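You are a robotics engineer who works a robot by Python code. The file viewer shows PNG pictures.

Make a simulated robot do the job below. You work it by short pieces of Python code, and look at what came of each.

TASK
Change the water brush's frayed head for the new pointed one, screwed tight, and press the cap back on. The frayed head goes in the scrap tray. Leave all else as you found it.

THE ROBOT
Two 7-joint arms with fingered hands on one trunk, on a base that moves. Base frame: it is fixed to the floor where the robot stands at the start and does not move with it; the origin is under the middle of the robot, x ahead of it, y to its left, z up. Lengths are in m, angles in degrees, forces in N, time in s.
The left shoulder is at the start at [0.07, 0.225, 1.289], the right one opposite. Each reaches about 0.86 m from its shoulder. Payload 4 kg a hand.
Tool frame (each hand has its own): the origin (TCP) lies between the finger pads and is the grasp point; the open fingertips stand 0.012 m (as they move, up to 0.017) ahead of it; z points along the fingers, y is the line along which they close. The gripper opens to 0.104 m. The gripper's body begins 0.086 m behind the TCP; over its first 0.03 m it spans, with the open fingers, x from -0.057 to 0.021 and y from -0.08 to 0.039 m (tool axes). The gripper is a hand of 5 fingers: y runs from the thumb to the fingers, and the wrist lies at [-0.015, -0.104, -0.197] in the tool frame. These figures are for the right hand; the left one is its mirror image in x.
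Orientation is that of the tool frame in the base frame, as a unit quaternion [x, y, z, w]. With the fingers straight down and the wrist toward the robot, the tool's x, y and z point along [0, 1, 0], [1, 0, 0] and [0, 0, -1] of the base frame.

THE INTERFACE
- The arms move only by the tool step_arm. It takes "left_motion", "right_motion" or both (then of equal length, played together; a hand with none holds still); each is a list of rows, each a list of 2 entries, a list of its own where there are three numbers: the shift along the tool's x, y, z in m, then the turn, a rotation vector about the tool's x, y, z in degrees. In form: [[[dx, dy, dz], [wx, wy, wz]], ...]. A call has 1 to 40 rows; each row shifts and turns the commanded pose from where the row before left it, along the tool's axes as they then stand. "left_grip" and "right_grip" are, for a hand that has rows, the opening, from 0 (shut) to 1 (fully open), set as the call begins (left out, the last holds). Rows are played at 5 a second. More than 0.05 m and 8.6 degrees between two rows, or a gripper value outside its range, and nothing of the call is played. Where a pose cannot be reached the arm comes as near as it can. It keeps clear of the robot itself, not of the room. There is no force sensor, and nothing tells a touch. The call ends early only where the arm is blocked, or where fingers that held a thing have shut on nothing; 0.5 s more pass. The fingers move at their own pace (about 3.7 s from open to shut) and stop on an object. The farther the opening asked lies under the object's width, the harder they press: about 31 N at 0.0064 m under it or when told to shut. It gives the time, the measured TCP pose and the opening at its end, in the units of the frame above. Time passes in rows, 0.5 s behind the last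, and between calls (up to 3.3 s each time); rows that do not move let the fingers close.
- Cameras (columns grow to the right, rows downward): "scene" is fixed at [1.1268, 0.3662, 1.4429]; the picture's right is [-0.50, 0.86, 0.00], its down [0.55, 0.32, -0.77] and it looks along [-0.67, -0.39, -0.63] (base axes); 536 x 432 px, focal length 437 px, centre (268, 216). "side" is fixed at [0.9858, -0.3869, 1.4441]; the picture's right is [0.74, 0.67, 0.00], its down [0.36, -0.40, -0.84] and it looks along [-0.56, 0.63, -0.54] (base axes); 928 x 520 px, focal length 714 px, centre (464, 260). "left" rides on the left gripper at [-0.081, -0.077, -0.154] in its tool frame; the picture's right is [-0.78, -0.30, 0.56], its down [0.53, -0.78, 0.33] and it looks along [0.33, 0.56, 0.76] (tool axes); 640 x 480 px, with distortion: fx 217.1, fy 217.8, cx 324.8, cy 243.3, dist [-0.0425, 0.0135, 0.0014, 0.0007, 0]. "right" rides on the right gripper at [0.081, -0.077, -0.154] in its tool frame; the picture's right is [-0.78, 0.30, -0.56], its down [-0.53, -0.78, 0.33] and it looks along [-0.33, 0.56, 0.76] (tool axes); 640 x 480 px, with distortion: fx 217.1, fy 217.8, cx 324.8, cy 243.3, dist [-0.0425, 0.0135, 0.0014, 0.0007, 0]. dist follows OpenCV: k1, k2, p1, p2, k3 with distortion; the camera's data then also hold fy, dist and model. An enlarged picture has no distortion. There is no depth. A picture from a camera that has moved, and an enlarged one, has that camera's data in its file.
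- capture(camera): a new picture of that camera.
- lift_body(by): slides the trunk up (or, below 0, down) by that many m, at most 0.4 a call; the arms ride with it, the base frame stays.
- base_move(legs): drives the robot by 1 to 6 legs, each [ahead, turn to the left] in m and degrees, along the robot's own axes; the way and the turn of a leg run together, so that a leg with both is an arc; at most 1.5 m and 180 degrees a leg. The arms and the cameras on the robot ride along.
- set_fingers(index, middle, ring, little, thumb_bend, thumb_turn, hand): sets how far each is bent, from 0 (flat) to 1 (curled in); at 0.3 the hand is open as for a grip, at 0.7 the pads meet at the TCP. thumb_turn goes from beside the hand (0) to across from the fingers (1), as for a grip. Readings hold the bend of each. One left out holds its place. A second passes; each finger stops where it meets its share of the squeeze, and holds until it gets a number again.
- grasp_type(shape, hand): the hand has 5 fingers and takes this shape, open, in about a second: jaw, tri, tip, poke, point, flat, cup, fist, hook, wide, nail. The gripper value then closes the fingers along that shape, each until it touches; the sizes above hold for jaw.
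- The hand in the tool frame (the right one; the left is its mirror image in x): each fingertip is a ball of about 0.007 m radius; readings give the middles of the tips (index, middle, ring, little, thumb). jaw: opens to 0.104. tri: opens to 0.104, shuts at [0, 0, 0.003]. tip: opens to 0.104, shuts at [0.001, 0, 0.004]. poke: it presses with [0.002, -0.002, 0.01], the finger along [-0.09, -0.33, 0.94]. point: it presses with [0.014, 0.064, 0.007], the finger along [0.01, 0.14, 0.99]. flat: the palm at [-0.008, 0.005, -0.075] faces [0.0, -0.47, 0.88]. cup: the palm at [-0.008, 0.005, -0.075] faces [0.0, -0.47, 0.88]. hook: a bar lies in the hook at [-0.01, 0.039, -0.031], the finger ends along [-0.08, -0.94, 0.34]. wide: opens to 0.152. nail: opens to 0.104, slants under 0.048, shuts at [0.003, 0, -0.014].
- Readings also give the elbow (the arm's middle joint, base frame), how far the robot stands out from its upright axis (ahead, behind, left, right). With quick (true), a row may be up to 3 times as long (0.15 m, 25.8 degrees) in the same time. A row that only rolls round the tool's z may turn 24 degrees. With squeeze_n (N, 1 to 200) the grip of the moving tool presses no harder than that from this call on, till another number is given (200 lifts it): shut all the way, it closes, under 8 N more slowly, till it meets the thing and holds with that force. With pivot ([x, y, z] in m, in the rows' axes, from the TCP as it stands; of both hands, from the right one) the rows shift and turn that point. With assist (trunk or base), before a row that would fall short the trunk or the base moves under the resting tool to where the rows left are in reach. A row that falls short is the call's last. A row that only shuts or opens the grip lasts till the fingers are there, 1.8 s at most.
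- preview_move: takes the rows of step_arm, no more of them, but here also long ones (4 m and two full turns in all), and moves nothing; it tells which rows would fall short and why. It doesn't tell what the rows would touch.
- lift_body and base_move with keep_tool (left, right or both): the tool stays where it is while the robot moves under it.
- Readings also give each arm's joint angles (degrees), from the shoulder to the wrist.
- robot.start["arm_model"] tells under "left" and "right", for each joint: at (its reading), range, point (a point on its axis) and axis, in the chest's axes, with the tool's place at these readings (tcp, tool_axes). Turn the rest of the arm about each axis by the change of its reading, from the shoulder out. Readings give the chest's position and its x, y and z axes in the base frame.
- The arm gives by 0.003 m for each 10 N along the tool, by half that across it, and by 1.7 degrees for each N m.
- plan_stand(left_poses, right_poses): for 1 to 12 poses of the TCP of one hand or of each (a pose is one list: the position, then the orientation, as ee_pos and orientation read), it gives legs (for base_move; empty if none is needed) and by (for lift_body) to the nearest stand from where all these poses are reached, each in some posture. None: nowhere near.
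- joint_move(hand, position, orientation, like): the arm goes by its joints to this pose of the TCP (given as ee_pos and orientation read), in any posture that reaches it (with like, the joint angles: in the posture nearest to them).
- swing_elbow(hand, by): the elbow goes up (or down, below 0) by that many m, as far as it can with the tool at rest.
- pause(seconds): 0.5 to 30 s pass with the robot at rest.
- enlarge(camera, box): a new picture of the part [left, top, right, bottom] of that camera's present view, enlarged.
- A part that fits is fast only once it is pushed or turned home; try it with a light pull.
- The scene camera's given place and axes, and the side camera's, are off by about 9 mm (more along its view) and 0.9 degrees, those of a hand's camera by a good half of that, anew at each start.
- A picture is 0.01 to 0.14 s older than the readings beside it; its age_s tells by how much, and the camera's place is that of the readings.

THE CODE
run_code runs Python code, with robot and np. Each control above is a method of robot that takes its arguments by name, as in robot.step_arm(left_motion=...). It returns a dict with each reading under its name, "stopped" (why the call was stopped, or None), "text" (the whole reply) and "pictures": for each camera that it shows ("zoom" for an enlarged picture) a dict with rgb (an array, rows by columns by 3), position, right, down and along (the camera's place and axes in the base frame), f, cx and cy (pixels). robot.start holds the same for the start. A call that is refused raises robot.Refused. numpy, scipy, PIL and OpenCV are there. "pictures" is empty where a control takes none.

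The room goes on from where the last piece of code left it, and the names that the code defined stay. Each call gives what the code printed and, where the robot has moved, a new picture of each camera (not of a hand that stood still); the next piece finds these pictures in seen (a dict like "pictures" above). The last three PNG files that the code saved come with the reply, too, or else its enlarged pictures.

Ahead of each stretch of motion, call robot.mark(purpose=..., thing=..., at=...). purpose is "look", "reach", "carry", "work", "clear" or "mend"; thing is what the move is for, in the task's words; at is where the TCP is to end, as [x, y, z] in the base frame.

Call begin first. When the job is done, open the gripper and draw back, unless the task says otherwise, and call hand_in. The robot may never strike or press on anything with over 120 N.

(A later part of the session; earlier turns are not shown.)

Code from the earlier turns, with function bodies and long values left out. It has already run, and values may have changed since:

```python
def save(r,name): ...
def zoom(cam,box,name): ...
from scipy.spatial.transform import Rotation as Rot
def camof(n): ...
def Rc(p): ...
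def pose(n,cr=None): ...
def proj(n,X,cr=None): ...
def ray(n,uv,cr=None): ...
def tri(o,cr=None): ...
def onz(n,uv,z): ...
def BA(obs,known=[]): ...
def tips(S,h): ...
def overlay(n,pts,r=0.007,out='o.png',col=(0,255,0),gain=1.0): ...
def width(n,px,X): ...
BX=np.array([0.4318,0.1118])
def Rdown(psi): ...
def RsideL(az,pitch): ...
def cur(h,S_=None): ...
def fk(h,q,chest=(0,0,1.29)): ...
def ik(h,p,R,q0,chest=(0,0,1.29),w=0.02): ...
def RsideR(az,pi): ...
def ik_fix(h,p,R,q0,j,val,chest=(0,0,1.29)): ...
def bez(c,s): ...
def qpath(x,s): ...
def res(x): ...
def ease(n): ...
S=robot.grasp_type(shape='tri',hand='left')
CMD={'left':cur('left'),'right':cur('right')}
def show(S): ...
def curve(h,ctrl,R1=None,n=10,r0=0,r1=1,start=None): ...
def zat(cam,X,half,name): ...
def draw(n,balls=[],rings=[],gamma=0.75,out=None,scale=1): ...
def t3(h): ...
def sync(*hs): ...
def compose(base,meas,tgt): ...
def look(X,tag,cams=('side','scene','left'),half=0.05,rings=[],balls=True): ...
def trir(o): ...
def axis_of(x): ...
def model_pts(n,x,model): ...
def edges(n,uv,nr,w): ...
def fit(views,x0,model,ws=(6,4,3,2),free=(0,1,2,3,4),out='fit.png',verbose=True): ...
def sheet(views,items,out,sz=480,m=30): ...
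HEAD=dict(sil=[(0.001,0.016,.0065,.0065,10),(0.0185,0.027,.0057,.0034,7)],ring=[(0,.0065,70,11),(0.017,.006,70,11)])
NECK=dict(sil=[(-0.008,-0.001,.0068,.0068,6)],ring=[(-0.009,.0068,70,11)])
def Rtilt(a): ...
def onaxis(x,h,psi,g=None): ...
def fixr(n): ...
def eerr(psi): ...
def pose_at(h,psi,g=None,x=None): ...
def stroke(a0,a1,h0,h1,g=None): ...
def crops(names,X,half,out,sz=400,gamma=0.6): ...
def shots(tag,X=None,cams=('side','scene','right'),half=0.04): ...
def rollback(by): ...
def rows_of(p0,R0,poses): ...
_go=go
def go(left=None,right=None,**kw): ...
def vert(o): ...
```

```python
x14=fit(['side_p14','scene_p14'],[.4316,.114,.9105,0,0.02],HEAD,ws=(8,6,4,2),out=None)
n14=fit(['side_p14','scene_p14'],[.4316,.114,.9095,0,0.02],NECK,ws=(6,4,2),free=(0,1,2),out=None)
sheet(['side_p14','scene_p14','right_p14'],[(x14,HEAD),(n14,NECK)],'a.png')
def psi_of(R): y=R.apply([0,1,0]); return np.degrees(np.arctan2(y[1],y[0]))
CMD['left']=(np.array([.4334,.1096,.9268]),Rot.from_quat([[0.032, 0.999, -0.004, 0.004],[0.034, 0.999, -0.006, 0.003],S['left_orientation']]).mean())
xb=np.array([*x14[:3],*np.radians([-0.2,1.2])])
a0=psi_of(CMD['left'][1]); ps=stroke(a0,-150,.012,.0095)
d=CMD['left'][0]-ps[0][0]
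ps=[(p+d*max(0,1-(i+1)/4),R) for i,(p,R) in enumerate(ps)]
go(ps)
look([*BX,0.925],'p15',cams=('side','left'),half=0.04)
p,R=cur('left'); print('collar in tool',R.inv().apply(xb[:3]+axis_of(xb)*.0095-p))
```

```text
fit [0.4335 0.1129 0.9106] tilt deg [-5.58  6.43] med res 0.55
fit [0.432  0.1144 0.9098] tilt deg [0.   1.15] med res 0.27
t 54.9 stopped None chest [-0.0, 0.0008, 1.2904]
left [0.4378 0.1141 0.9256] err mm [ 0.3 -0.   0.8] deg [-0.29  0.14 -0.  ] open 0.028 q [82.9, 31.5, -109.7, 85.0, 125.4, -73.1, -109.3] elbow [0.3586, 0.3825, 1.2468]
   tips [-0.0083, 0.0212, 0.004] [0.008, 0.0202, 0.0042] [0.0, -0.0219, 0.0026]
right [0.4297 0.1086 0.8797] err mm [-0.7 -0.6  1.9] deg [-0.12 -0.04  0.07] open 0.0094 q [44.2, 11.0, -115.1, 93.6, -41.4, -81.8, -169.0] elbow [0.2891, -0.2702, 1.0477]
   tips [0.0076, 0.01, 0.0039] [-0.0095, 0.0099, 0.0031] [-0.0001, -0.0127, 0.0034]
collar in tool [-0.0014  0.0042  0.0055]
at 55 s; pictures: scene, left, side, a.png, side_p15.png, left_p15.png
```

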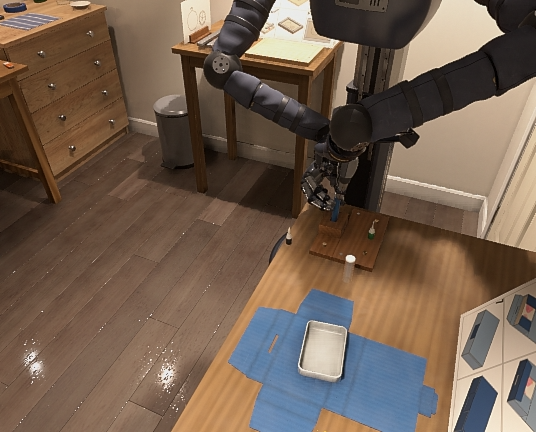

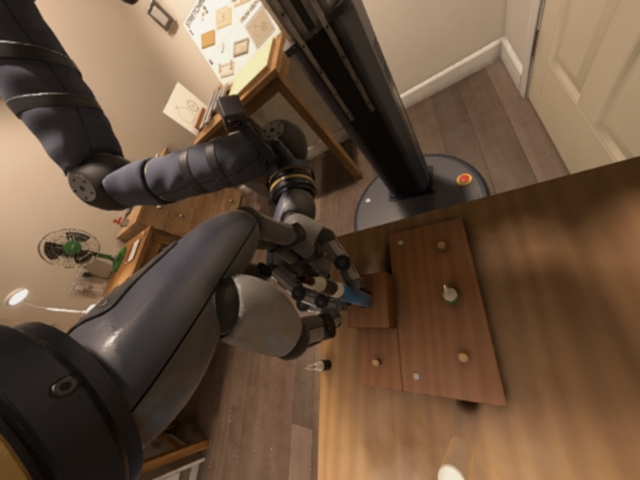

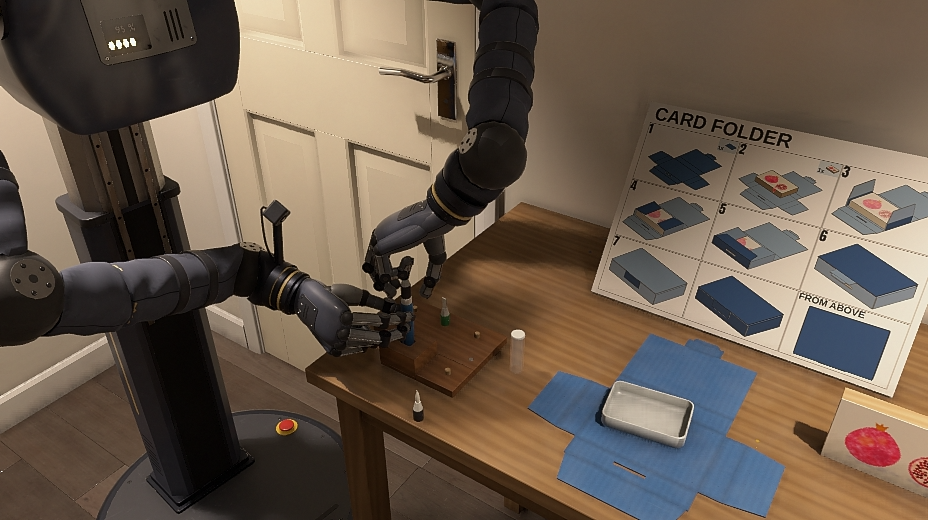

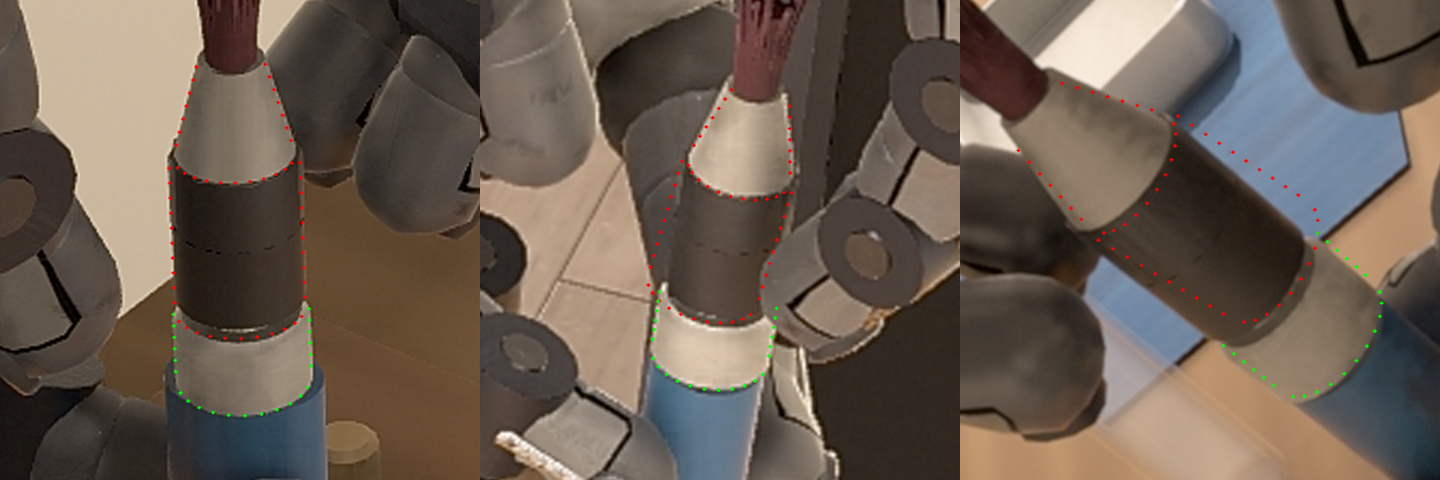

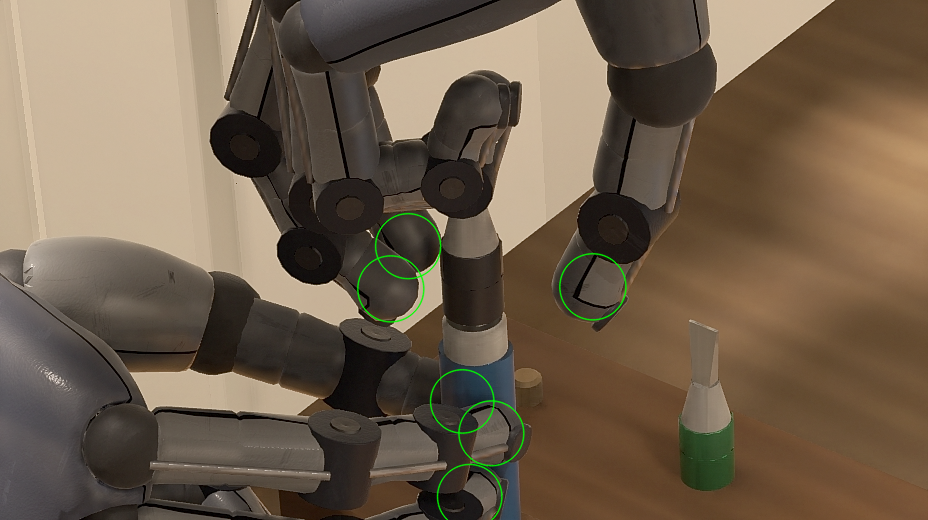

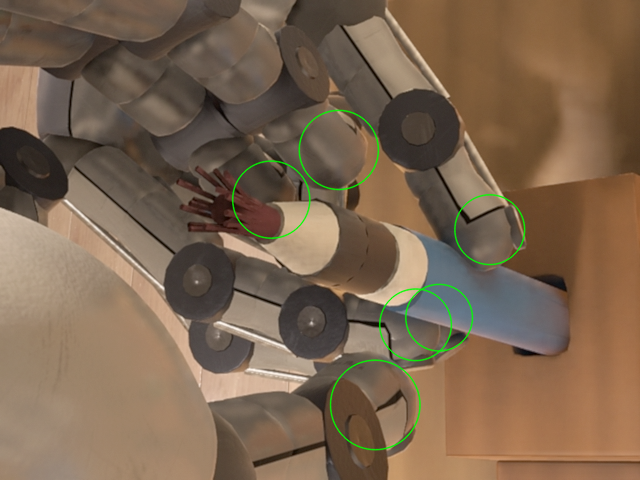

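```python
ET={-150:[-0.1,-0.2,0.3],-65:[0.3,0,0.3],20:[0.7,0,0.5],86:[0,0,0]}
xb=np.array([.4318,.1142,.9108,*np.radians([-0.1,1.2])]); G=np.array([0,0.001,0.0035])
go([pose_at(.0095,-150)]*5+stroke(-150,40,.0095,.0112)+[pose_at(.0132,42)],left_grip=0,squeeze_n=8)
v=shots('p16',cams=('side','scene','right','left'))
crops([['side_p16','scene_p16','right_p16']],np.array([.431,.113,.912]),0.018,'b.png')
crops([['side_p15','left_p15'],['side_p16','left_p16']],np.array([.432,.115,.93]),0.03,'a.png',sz=450)
```

```text
t 61.2 stopped None chest [-0.0002, -0.0005, 1.2895]
left [0.4293 0.1137 0.9261] err mm [-1.3 -0.2 -1.1] deg [-0.2   0.34 -0.16] open 0.0038 q [57.6, 29.6, -88.4, 119.5, 29.1, -112.9, 125.1] elbow [0.3214, 0.3695, 1.1306]
   tips [-0.0084, 0.007, 0.0042] [0.0089, 0.0097, 0.004] [-0.0001, -0.0115, 0.0033]
right [0.4302 0.1088 0.8788] err mm [-0.2 -0.4  1. ] deg [ 0.   -0.07  0.1 ] open 0.008 q [44.3, 11.0, -115.2, 94.0, -41.3, -82.0, -169.1] elbow [0.2954, -0.2701, 1.05]
   tips [0.0079, 0.009, 0.0045] [-0.0098, 0.0085, 0.0024] [0.0001, -0.014, 0.0031]
at 61 s; pictures: scene, left, side, b.png, a.png
```

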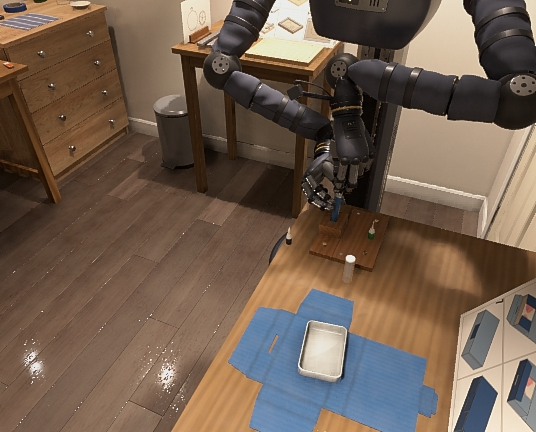

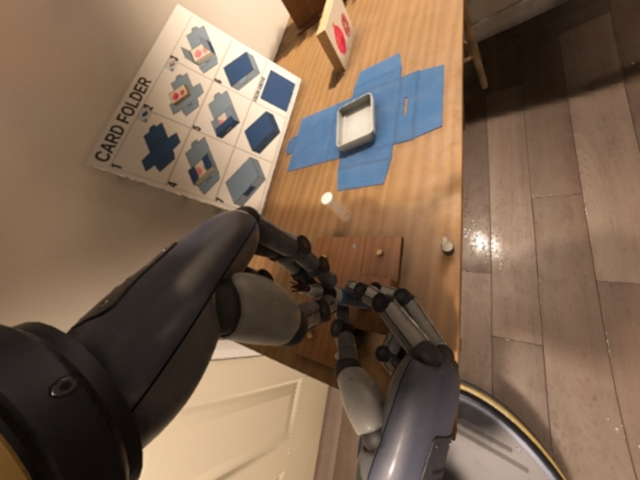

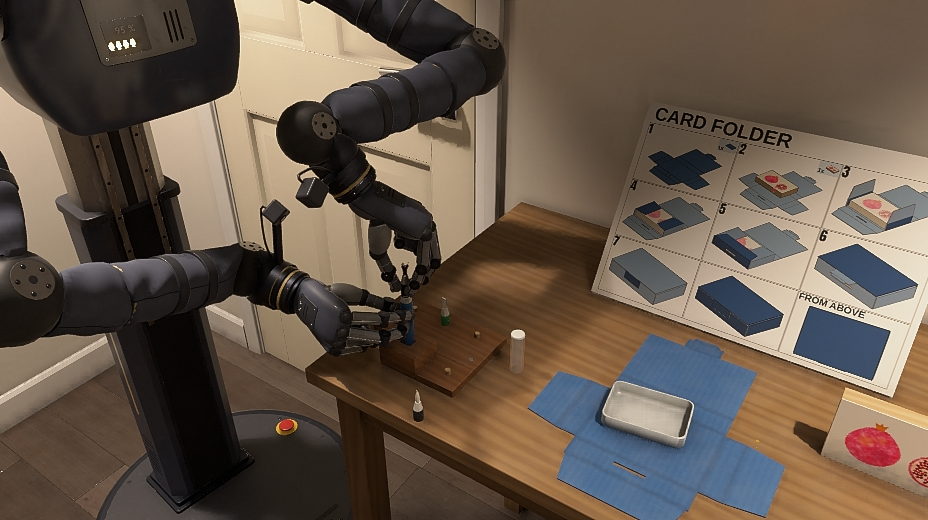

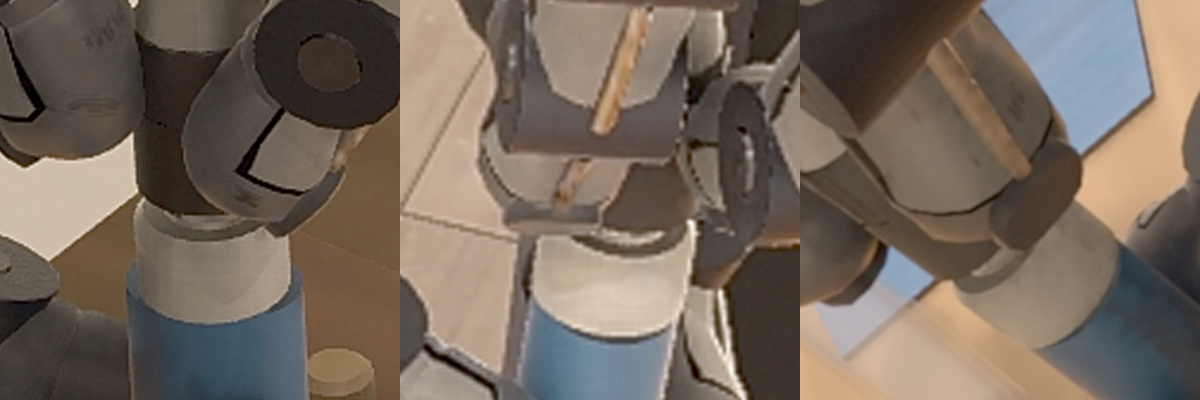

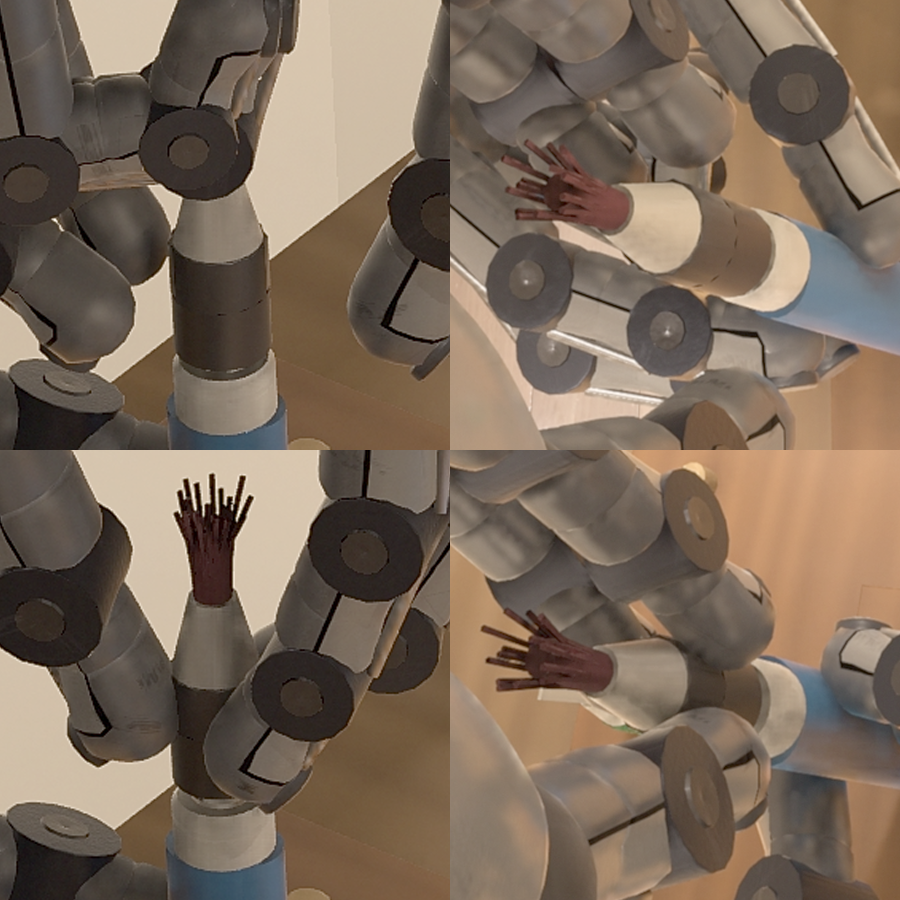

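```python
robot.mark(purpose='work',thing='lift the frayed head off its thread',at=pose_at(.017,42)[0].tolist())
go([pose_at(.015,42),pose_at(.017,42)])
v=shots('p17')
crops([['side_p17','scene_p17','right_p17']],np.array([.431,.113,.912]),0.018,'b.png')
```

```text
t 61.9 stopped None chest [0.0002, -0.0004, 1.2897]
left [0.4292 0.1136 0.9284] err mm [-1.4 -0.4 -2.6] deg [-0.2   0.35  0.2 ] open 0.0038 q [60.9, 29.5, -91.6, 119.7, 32.1, -112.0, 128.1] elbow [0.3313, 0.371, 1.1429]
   tips [-0.009, 0.0077, 0.0042] [0.0089, 0.0097, 0.004] [0.001, -0.0098, 0.0032]
right [0.4303 0.1087 0.879 ] err mm [-0.1 -0.5  1.2] deg [ 0.18 -0.06  0.12] open 0.008 q [44.3, 11.0, -115.2, 94.0, -41.4, -82.0, -169.1] elbow [0.2954, -0.2701, 1.05]
   tips [0.0079, 0.009, 0.0045] [-0.0098, 0.0085, 0.0024] [0.0001, -0.014, 0.0031]
at 62 s; pictures: scene, side, b.png
```

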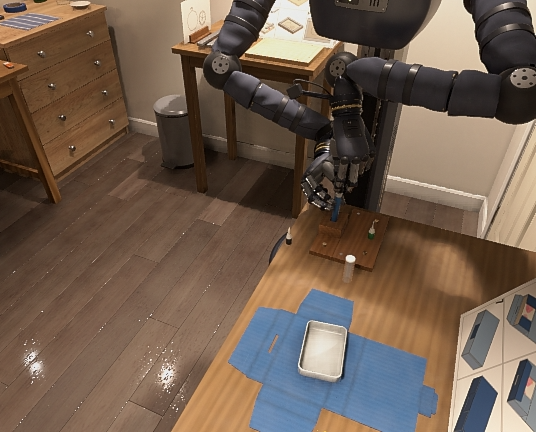

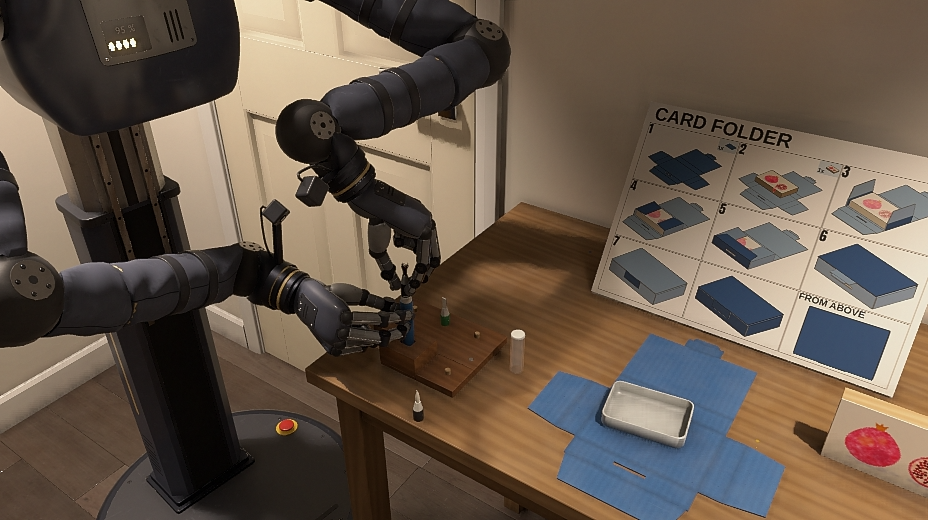

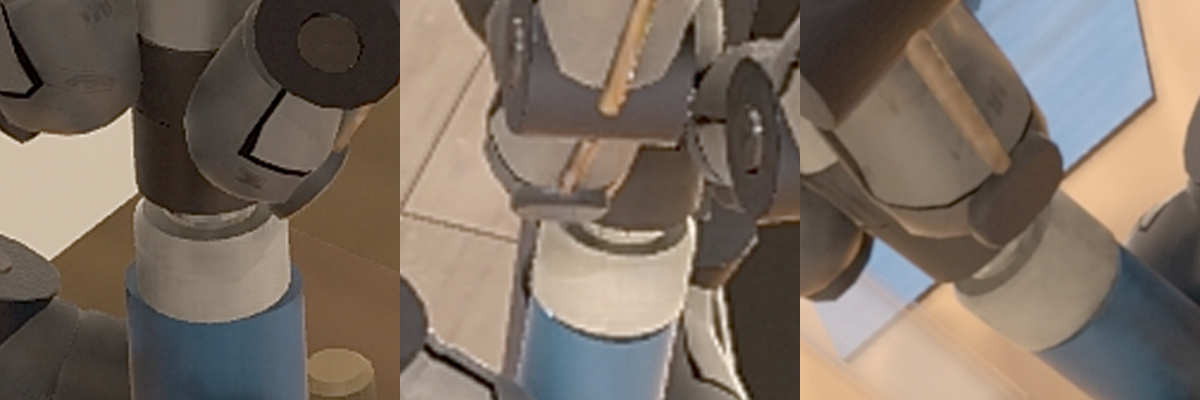

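```python
def windback(a0,a1,h0,h1,grip=0.22):
    ps=stroke(a0,a1,h0,h1); d=CMD['left'][0]-pose_at(h0,a0)[0]
    ps=[CMD['left']]*2+[(p+d*max(0,1-(i+1)/5),R) for i,(p,R) in enumerate(ps)]
    return go(ps,left_grip=grip)
robot.mark(purpose='work',thing='unscrew the frayed head',at=pose_at(.013,42)[0].tolist())
ET={-150:[-0.1,-0.2,0.3],-65:[0,0,0.2],42:[-0.6,-0.2,0]}
xb=np.array([.4318,.1144,.9122,*np.radians([-0.1,1.2])])
windback(42,-150,.0095,.009)
shots('p18',cams=('side','left'))
go([pose_at(.009,-150)]*4+stroke(-150,42,.009,.0125),left_grip=0,squeeze_n=8)
v=shots('p19',cams=('side','scene','right','left'))
crops([['side_p19','scene_p19','right_p19']],np.array([.431,.113,.912]),0.018,'b.png')
crops([['side_p18','left_p18'],['side_p19','left_p19']],np.array([.432,.115,.93]),0.03,'a.png',sz=450)
```

```text
t 68.5 stopped None chest [-0.0003, 0.0, 1.29]
left [0.4304 0.1159 0.9263] err mm [-2.3  0.5  1.9] deg [-0.34  0.19  0.1 ] open 0.0237 q [82.3, 32.6, -108.6, 86.7, 124.3, -73.2, -108.2] elbow [0.3558, 0.386, 1.2459]
   tips [-0.0076, 0.0186, 0.0034] [0.0087, 0.0193, 0.0041] [0.0007, -0.0186, 0.003]
right [0.4299 0.1085 0.8804] err mm [-0.5 -0.7  2.6] deg [0.16 0.11 0.03] open 0.0074 q [44.3, 11.0, -115.2, 93.8, -41.3, -81.9, -169.0] elbow [0.2954, -0.2701, 1.05]
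   tips [0.0084, 0.0094, 0.0041] [-0.0098, 0.0085, 0.0024] [-0.0008, -0.0127, 0.0036]
t 75.8 stopped None chest [0.0002, -0.0005, 1.2904]
left [0.4319 0.1146 0.9296] err mm [0.3 0.3 1.4] deg [-0.13 -0.06 -0.05] open 0.0056 q [60.1, 29.7, -90.8, 119.6, 30.9, -112.1, 126.9] elbow [0.3246, 0.3701, 1.1406]
   tips [-0.0089, 0.0083, 0.0037] [0.0098, 0.0083, 0.0043] [0.0, -0.0109, 0.0029]
right [0.4296 0.1089 0.8793] err mm [-0.8 -0.3  1.5] deg [ 0.08 -0.01  0.24] open 0.0073 q [44.2, 11.0, -115.0, 93.8, -41.5, -81.8, -169.1] elbow [0.2915, -0.2723, 1.0494]
   tips [0.0084, 0.0094, 0.0041] [-0.0102, 0.0103, 0.0036] [-0.0008, -0.0127, 0.0036]
at 76 s; pictures: scene, side, b.png, a.png
```

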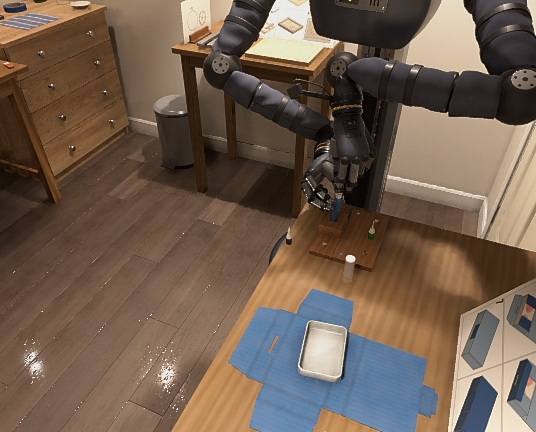

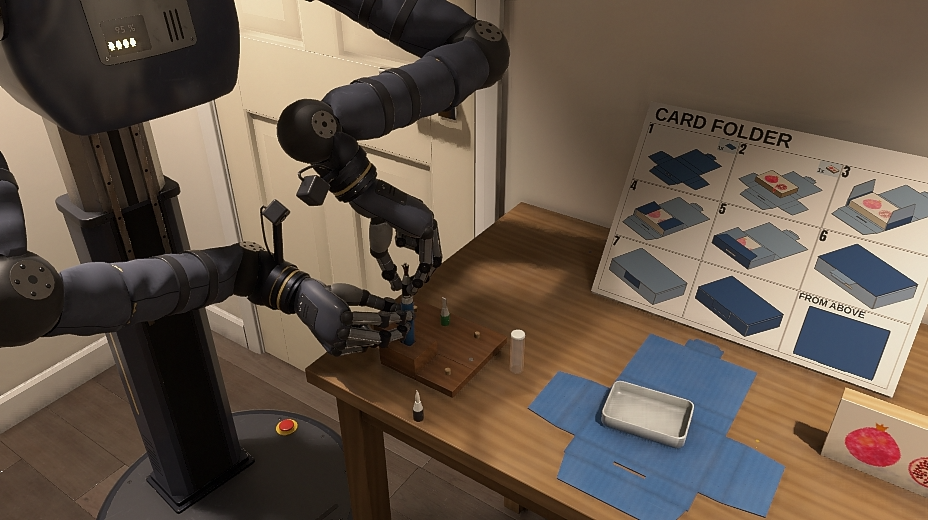

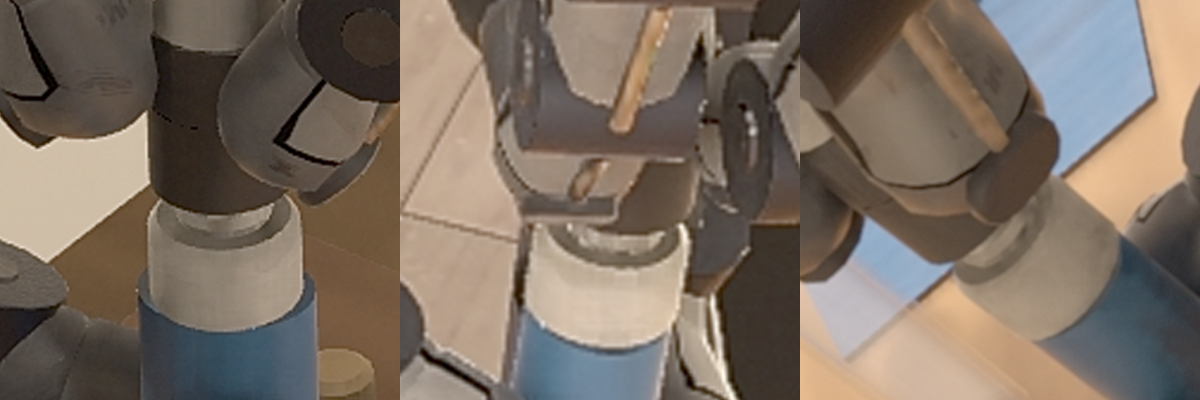

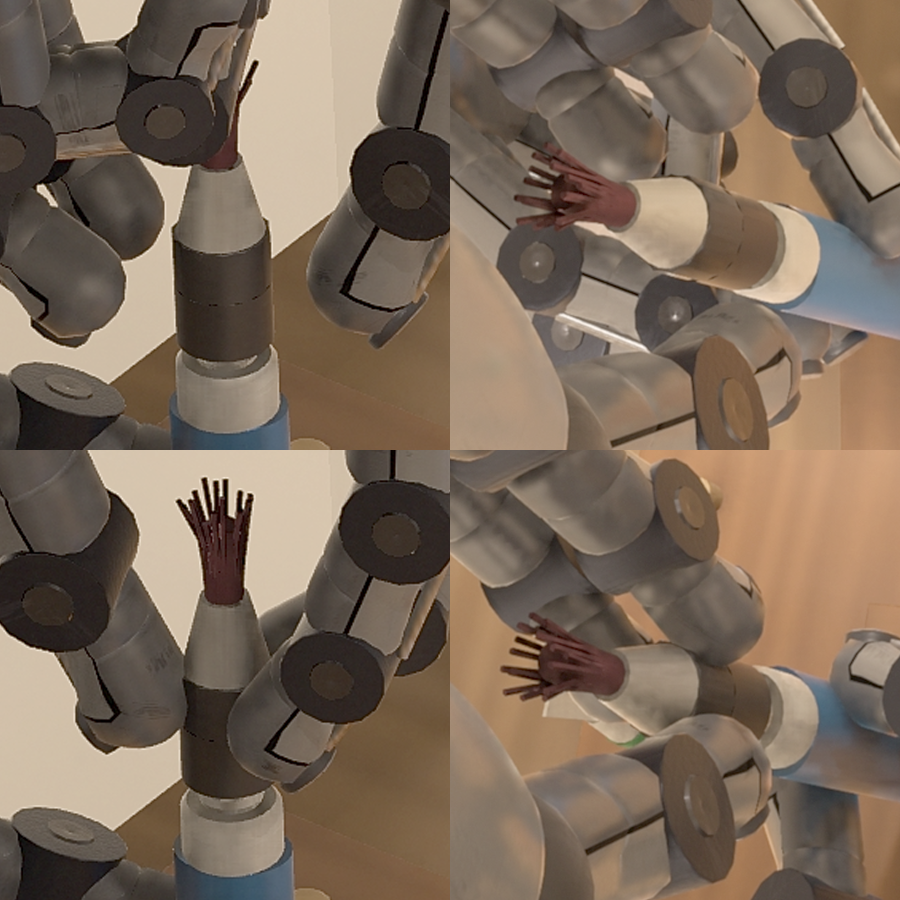

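```python
ET={-150:[-1.0,0.1,1.0],-65:[-0.3,0,0.8],42:[0.2,0,0.8]}
xb=np.array([.4318,.1144,.9132,*np.radians([-0.1,1.2])])
windback(42,-150,.0095,.009)
shots('p20',cams=('side','left'))
go([pose_at(.009,-150)]*4+stroke(-150,42,.009,.012),left_grip=0,squeeze_n=8)
v=shots('p21',cams=('side','scene','right','left'))
crops([['side_p21','scene_p21','right_p21']],np.array([.431,.113,.912]),0.018,'b.png')
crops([['side_p20','left_p20'],['side_p21','left_p21']],np.array([.432,.115,.93]),0.03,'a.png',sz=450)
```

```text
t 82.4 stopped None chest [-0.0001, -0.0003, 1.2903]
left [0.4339 0.1156 0.9271] err mm [0.3 0.5 2.4] deg [-0.58  0.46 -0.16] open 0.0216 q [81.4, 32.5, -107.0, 85.9, 123.7, -74.7, -108.3] elbow [0.3534, 0.3847, 1.2394]
   tips [-0.0096, 0.0177, 0.0042] [0.0093, 0.0182, 0.0038] [-0.0006, -0.0199, 0.0029]
right [0.429  0.1091 0.8775] err mm [-1.4 -0.1 -0.3] deg [ 0.07 -0.04  0.02] open 0.0073 q [44.1, 11.1, -115.0, 93.8, -41.4, -81.8, -169.1] elbow [0.292, -0.2692, 1.053]
   tips [0.0084, 0.0094, 0.0041] [-0.0102, 0.0103, 0.0036] [-0.0008, -0.0127, 0.0036]
t 89.5 stopped None chest [-0.0002, -0.0, 1.2908]
left [0.4305 0.1162 0.9301] err mm [-0.3  2.1  2.2] deg [ 0.01  0.25 -0.01] open 0.005 q [60.1, 29.8, -90.5, 119.7, 31.1, -112.3, 126.7] elbow [0.325, 0.3719, 1.1414]
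   tips [-0.0086, 0.009, 0.0033] [0.0086, 0.0103, 0.0042] [-0.0008, -0.0094, 0.003]
right [0.429  0.1092 0.8774] err mm [-1.4 -0.  -0.4] deg [ 0.07 -0.04  0.02] open 0.0073 q [44.2, 11.0, -115.1, 93.6, -41.4, -81.8, -169.0] elbow [0.2916, -0.2704, 1.049]
   tips [0.0084, 0.0094, 0.0041] [-0.0102, 0.0103, 0.0036] [-0.0008, -0.0127, 0.0036]
at 89 s; pictures: scene, side, b.png, a.png
```

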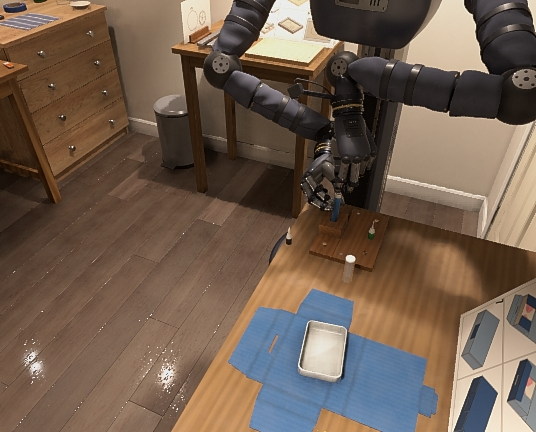

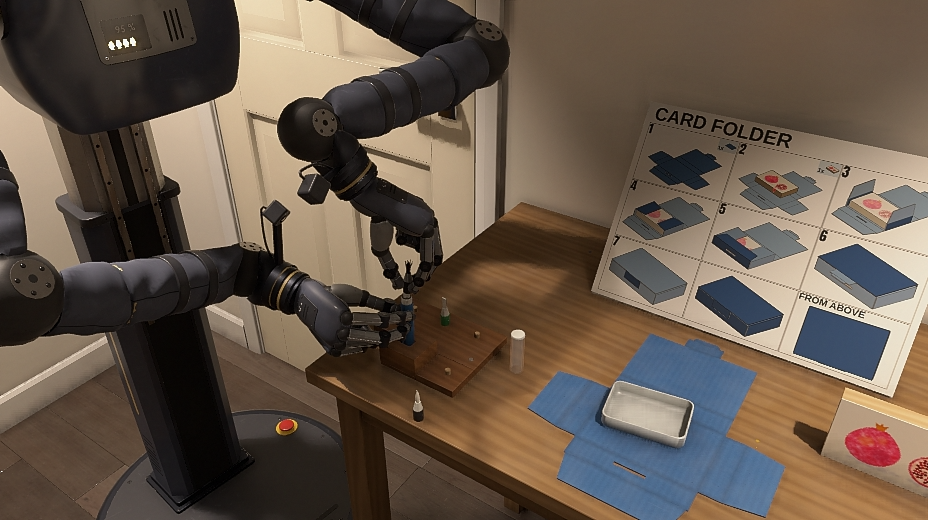

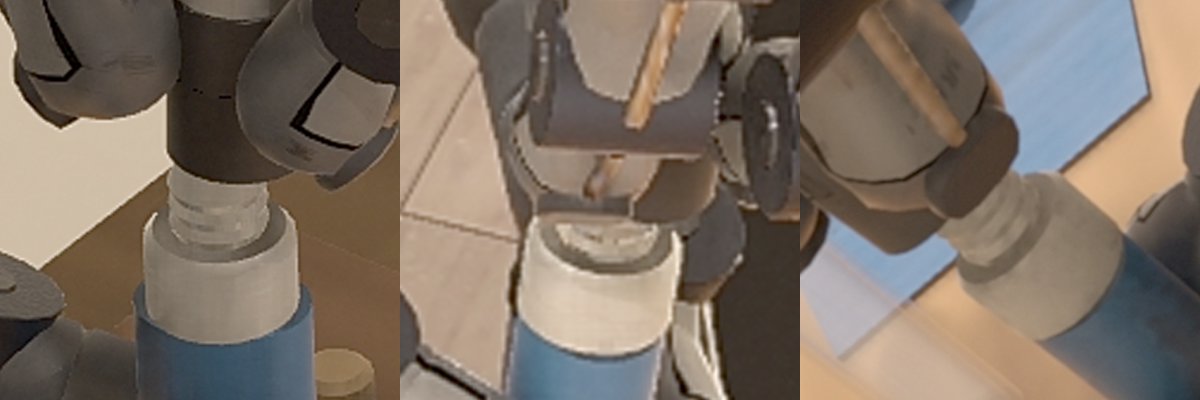

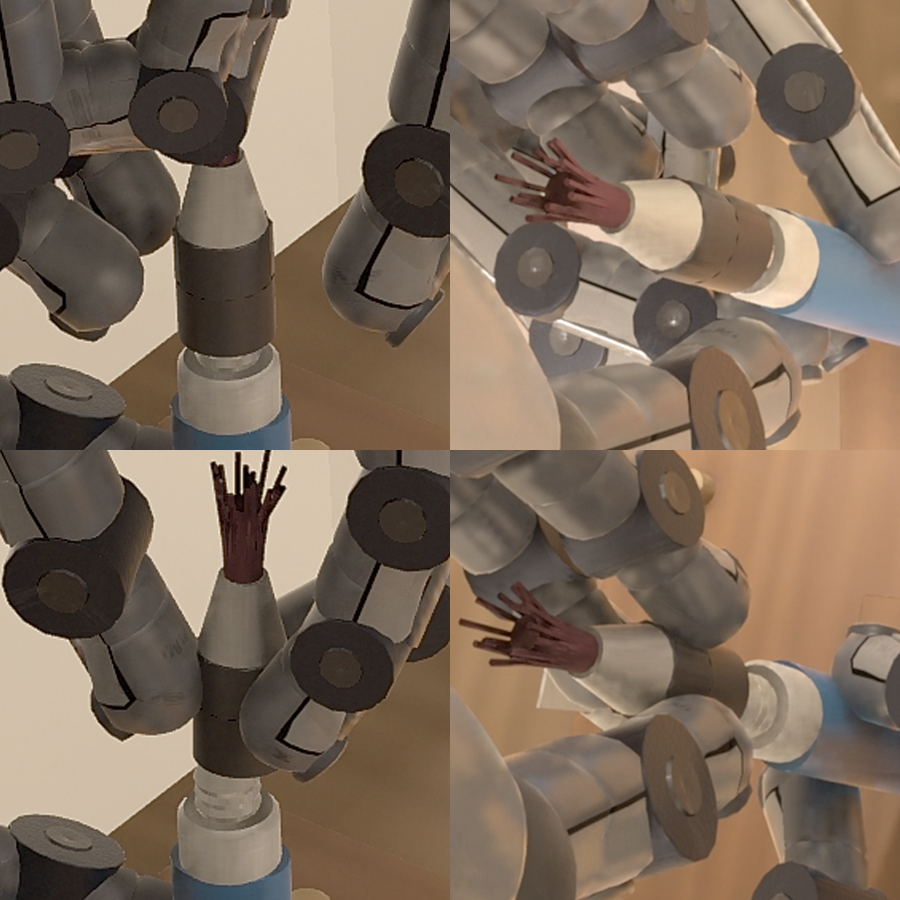

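```python
CMD['left']=(CMD['left'][0]+[0,0.001,0.002],CMD['left'][1]); ET={-150:[-0.7,-0.4,0],42:[0,0.2,0]}
p0=CMD['left'][0]
TT=np.array([0.726,0.227,0.824])
ps=curve('left',[p0+[0,0,0.016]],None,3)
ps+=curve('left',[p0+[0,0,0.05],TT+[-0.05,-0.02,0.17],TT+[0,0,0.10],TT],Rdown(17),18,start=ps[-1])
robot.mark(purpose='carry',thing='frayed head, to the scrap tray',at=[0.726,0.227,0.817])
go(ps)
look([0.726,0.227,0.825],'p22',half=0.04,balls=False)
```

```text
t 94.2 stopped None chest [-0.0002, -0.0003, 1.2901]
left [0.7242 0.227  0.8214] err mm [-1.8  0.  -2.6] deg [0.   0.   0.25] open 0.0042 q [65.1, 18.4, -93.6, 40.7, 45.6, -41.8, 65.0] elbow [0.3588, 0.3105, 1.1553]
   tips [-0.0086, 0.009, 0.0033] [0.0083, 0.0085, 0.0043] [-0.0012, -0.0109, 0.0031]
right [0.429  0.1089 0.8775] err mm [-1.4 -0.3 -0.3] deg [ 0.07 -0.04  0.02] open 0.0067 q [44.2, 11.1, -115.1, 93.8, -41.3, -81.8, -169.1] elbow [0.2916, -0.2704, 1.049]
   tips [0.0084, 0.0094, 0.0041] [-0.0084, 0.0093, 0.003] [-0.0008, -0.0127, 0.0036]
at 94 s; pictures: scene, left, side, side_p22.png, scene_p22.png, left_p22.png
```

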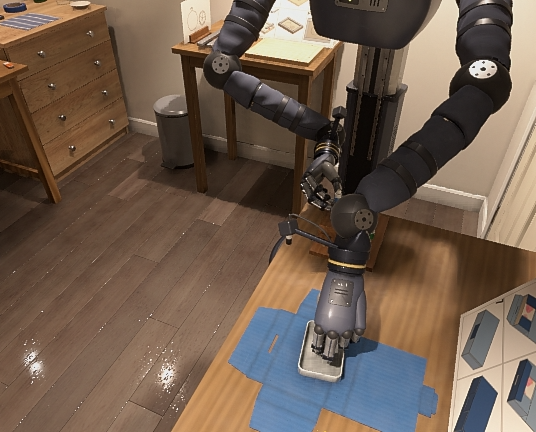

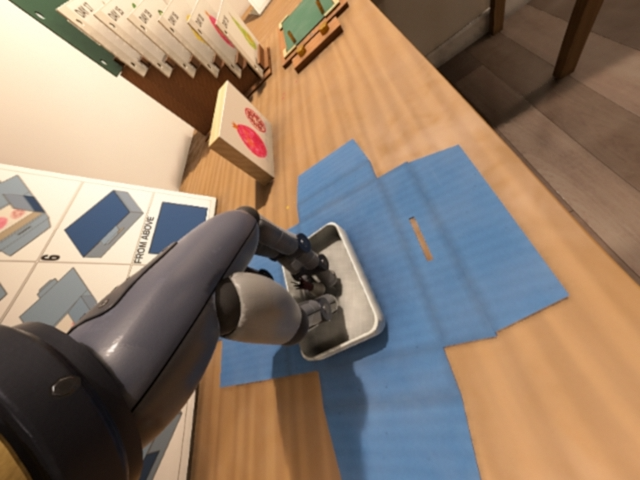

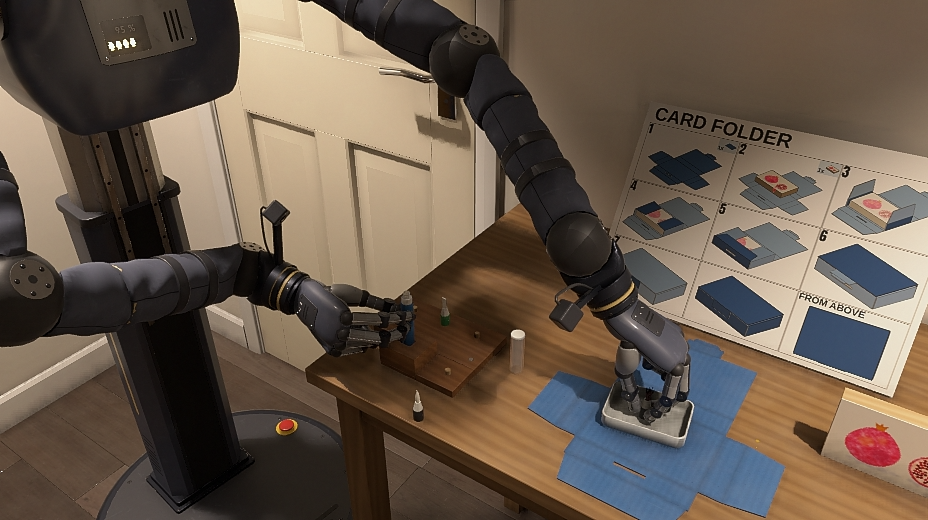

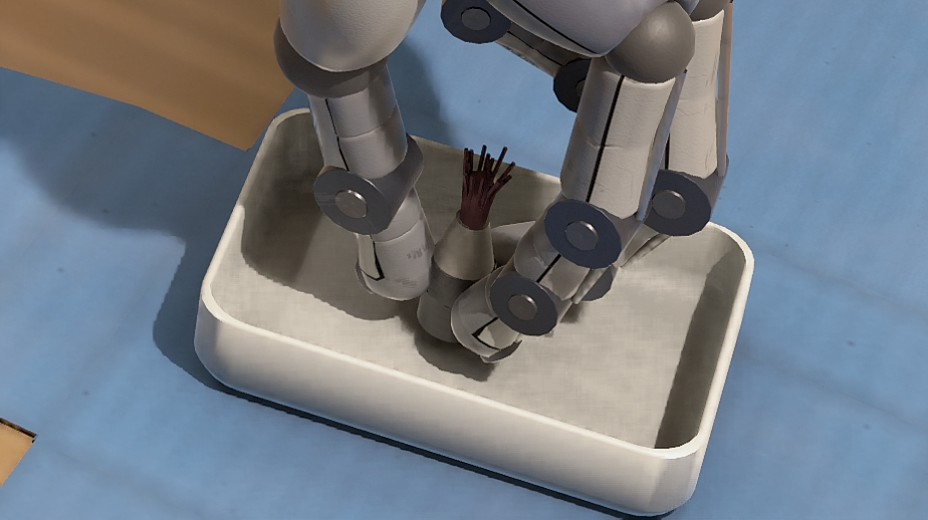

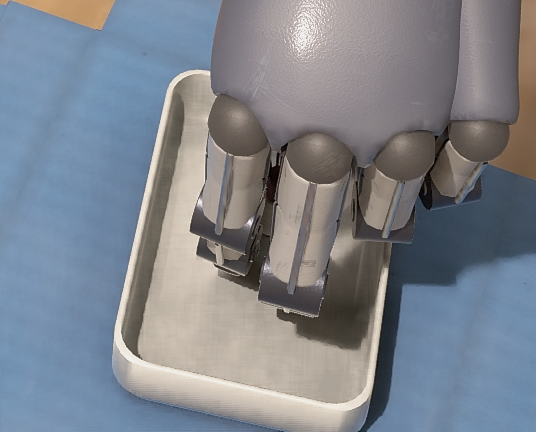

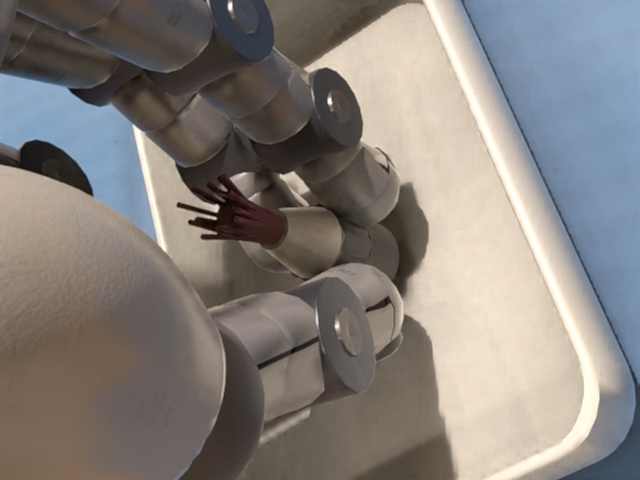

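```python
p,R=cur('left')
x22=fit(['side_p22','left_p22'],[*(p+[0.001,0.001,-0.013]),0.03,0.02],HEAD,ws=(10,8,6,4,2),out='a.png'); print(R.inv().apply(x22[:3]-p),R.inv().apply(axis_of(x22)))
p0,R0=CMD['left']
go([(p0+[0,0,-0.0025],R0),(p0+[0,0,-0.0042],R0)])
robot.mark(purpose='clear',thing='frayed head, left in the scrap tray',at=CMD['left'][0].tolist())
go([CMD['left']]*2,left_grip=0.21)
draw(zat('side',[0.726,0.227,0.825],0.04,'side_p23'))
v=shots('p24')
crops([v],np.array([.432,.114,.910]),0.016,'b.png',sz=480)
```

```text
fit [0.7254 0.2283 0.8082] tilt deg [1.28 0.82] med res 0.36
[0.0009 0.0015 0.0132] [ 0.0071  0.0257 -0.9996]
t 95.0 stopped None chest [-0.002, -0.001, 1.2883]
left [0.7252 0.2262 0.8199] err mm [-0.8 -0.8  0.1] deg [-0.07 -0.09  0.25] open 0.0044 q [64.8, 17.9, -93.5, 39.8, 45.6, -41.4, 64.9] elbow [0.36, 0.3068, 1.1505]
   tips [-0.0086, 0.009, 0.0033] [0.0083, 0.0085, 0.0043] [0.0, -0.0103, 0.0029]
right [0.4284 0.1075 0.8787] err mm [-2.  -1.7  0.9] deg [ 0.07 -0.04  0.02] open 0.0067 q [44.2, 11.0, -115.1, 93.7, -41.4, -81.8, -169.0] elbow [0.2916, -0.2704, 1.049]
   tips [0.0084, 0.0094, 0.0041] [-0.0084, 0.0093, 0.003] [-0.0008, -0.0127, 0.0036]
t 96.7 stopped None chest [-0.0011, -0.0, 1.2896]
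left [0.7244 0.2272 0.817 ] err mm [-1.6  0.2 -2.8] deg [-0.09  0.07  0.25] open 0.0225 q [64.6, 17.7, -93.5, 39.5, 45.7, -41.2, 64.8] elbow [0.3568, 0.3061, 1.1514]
   tips [-0.0075, 0.0137, 0.0027] [0.0087, 0.0134, 0.0024] [-0.0007, -0.0124, 0.0009]
right [0.4289 0.1076 0.8786] err mm [-1.5 -1.6  0.8] deg [ 0.07 -0.04  0.02] open 0.0067 q [44.2, 11.0, -115.1, 93.8, -41.4, -81.8, -169.1] elbow [0.2916, -0.2704, 1.049]
   tips [0.0084, 0.0094, 0.0041] [-0.0084, 0.0093, 0.003] [-0.0008, -0.0127, 0.0036]
at 97 s; pictures: scene, left, side, a.png, side_p23.png, b.png
```

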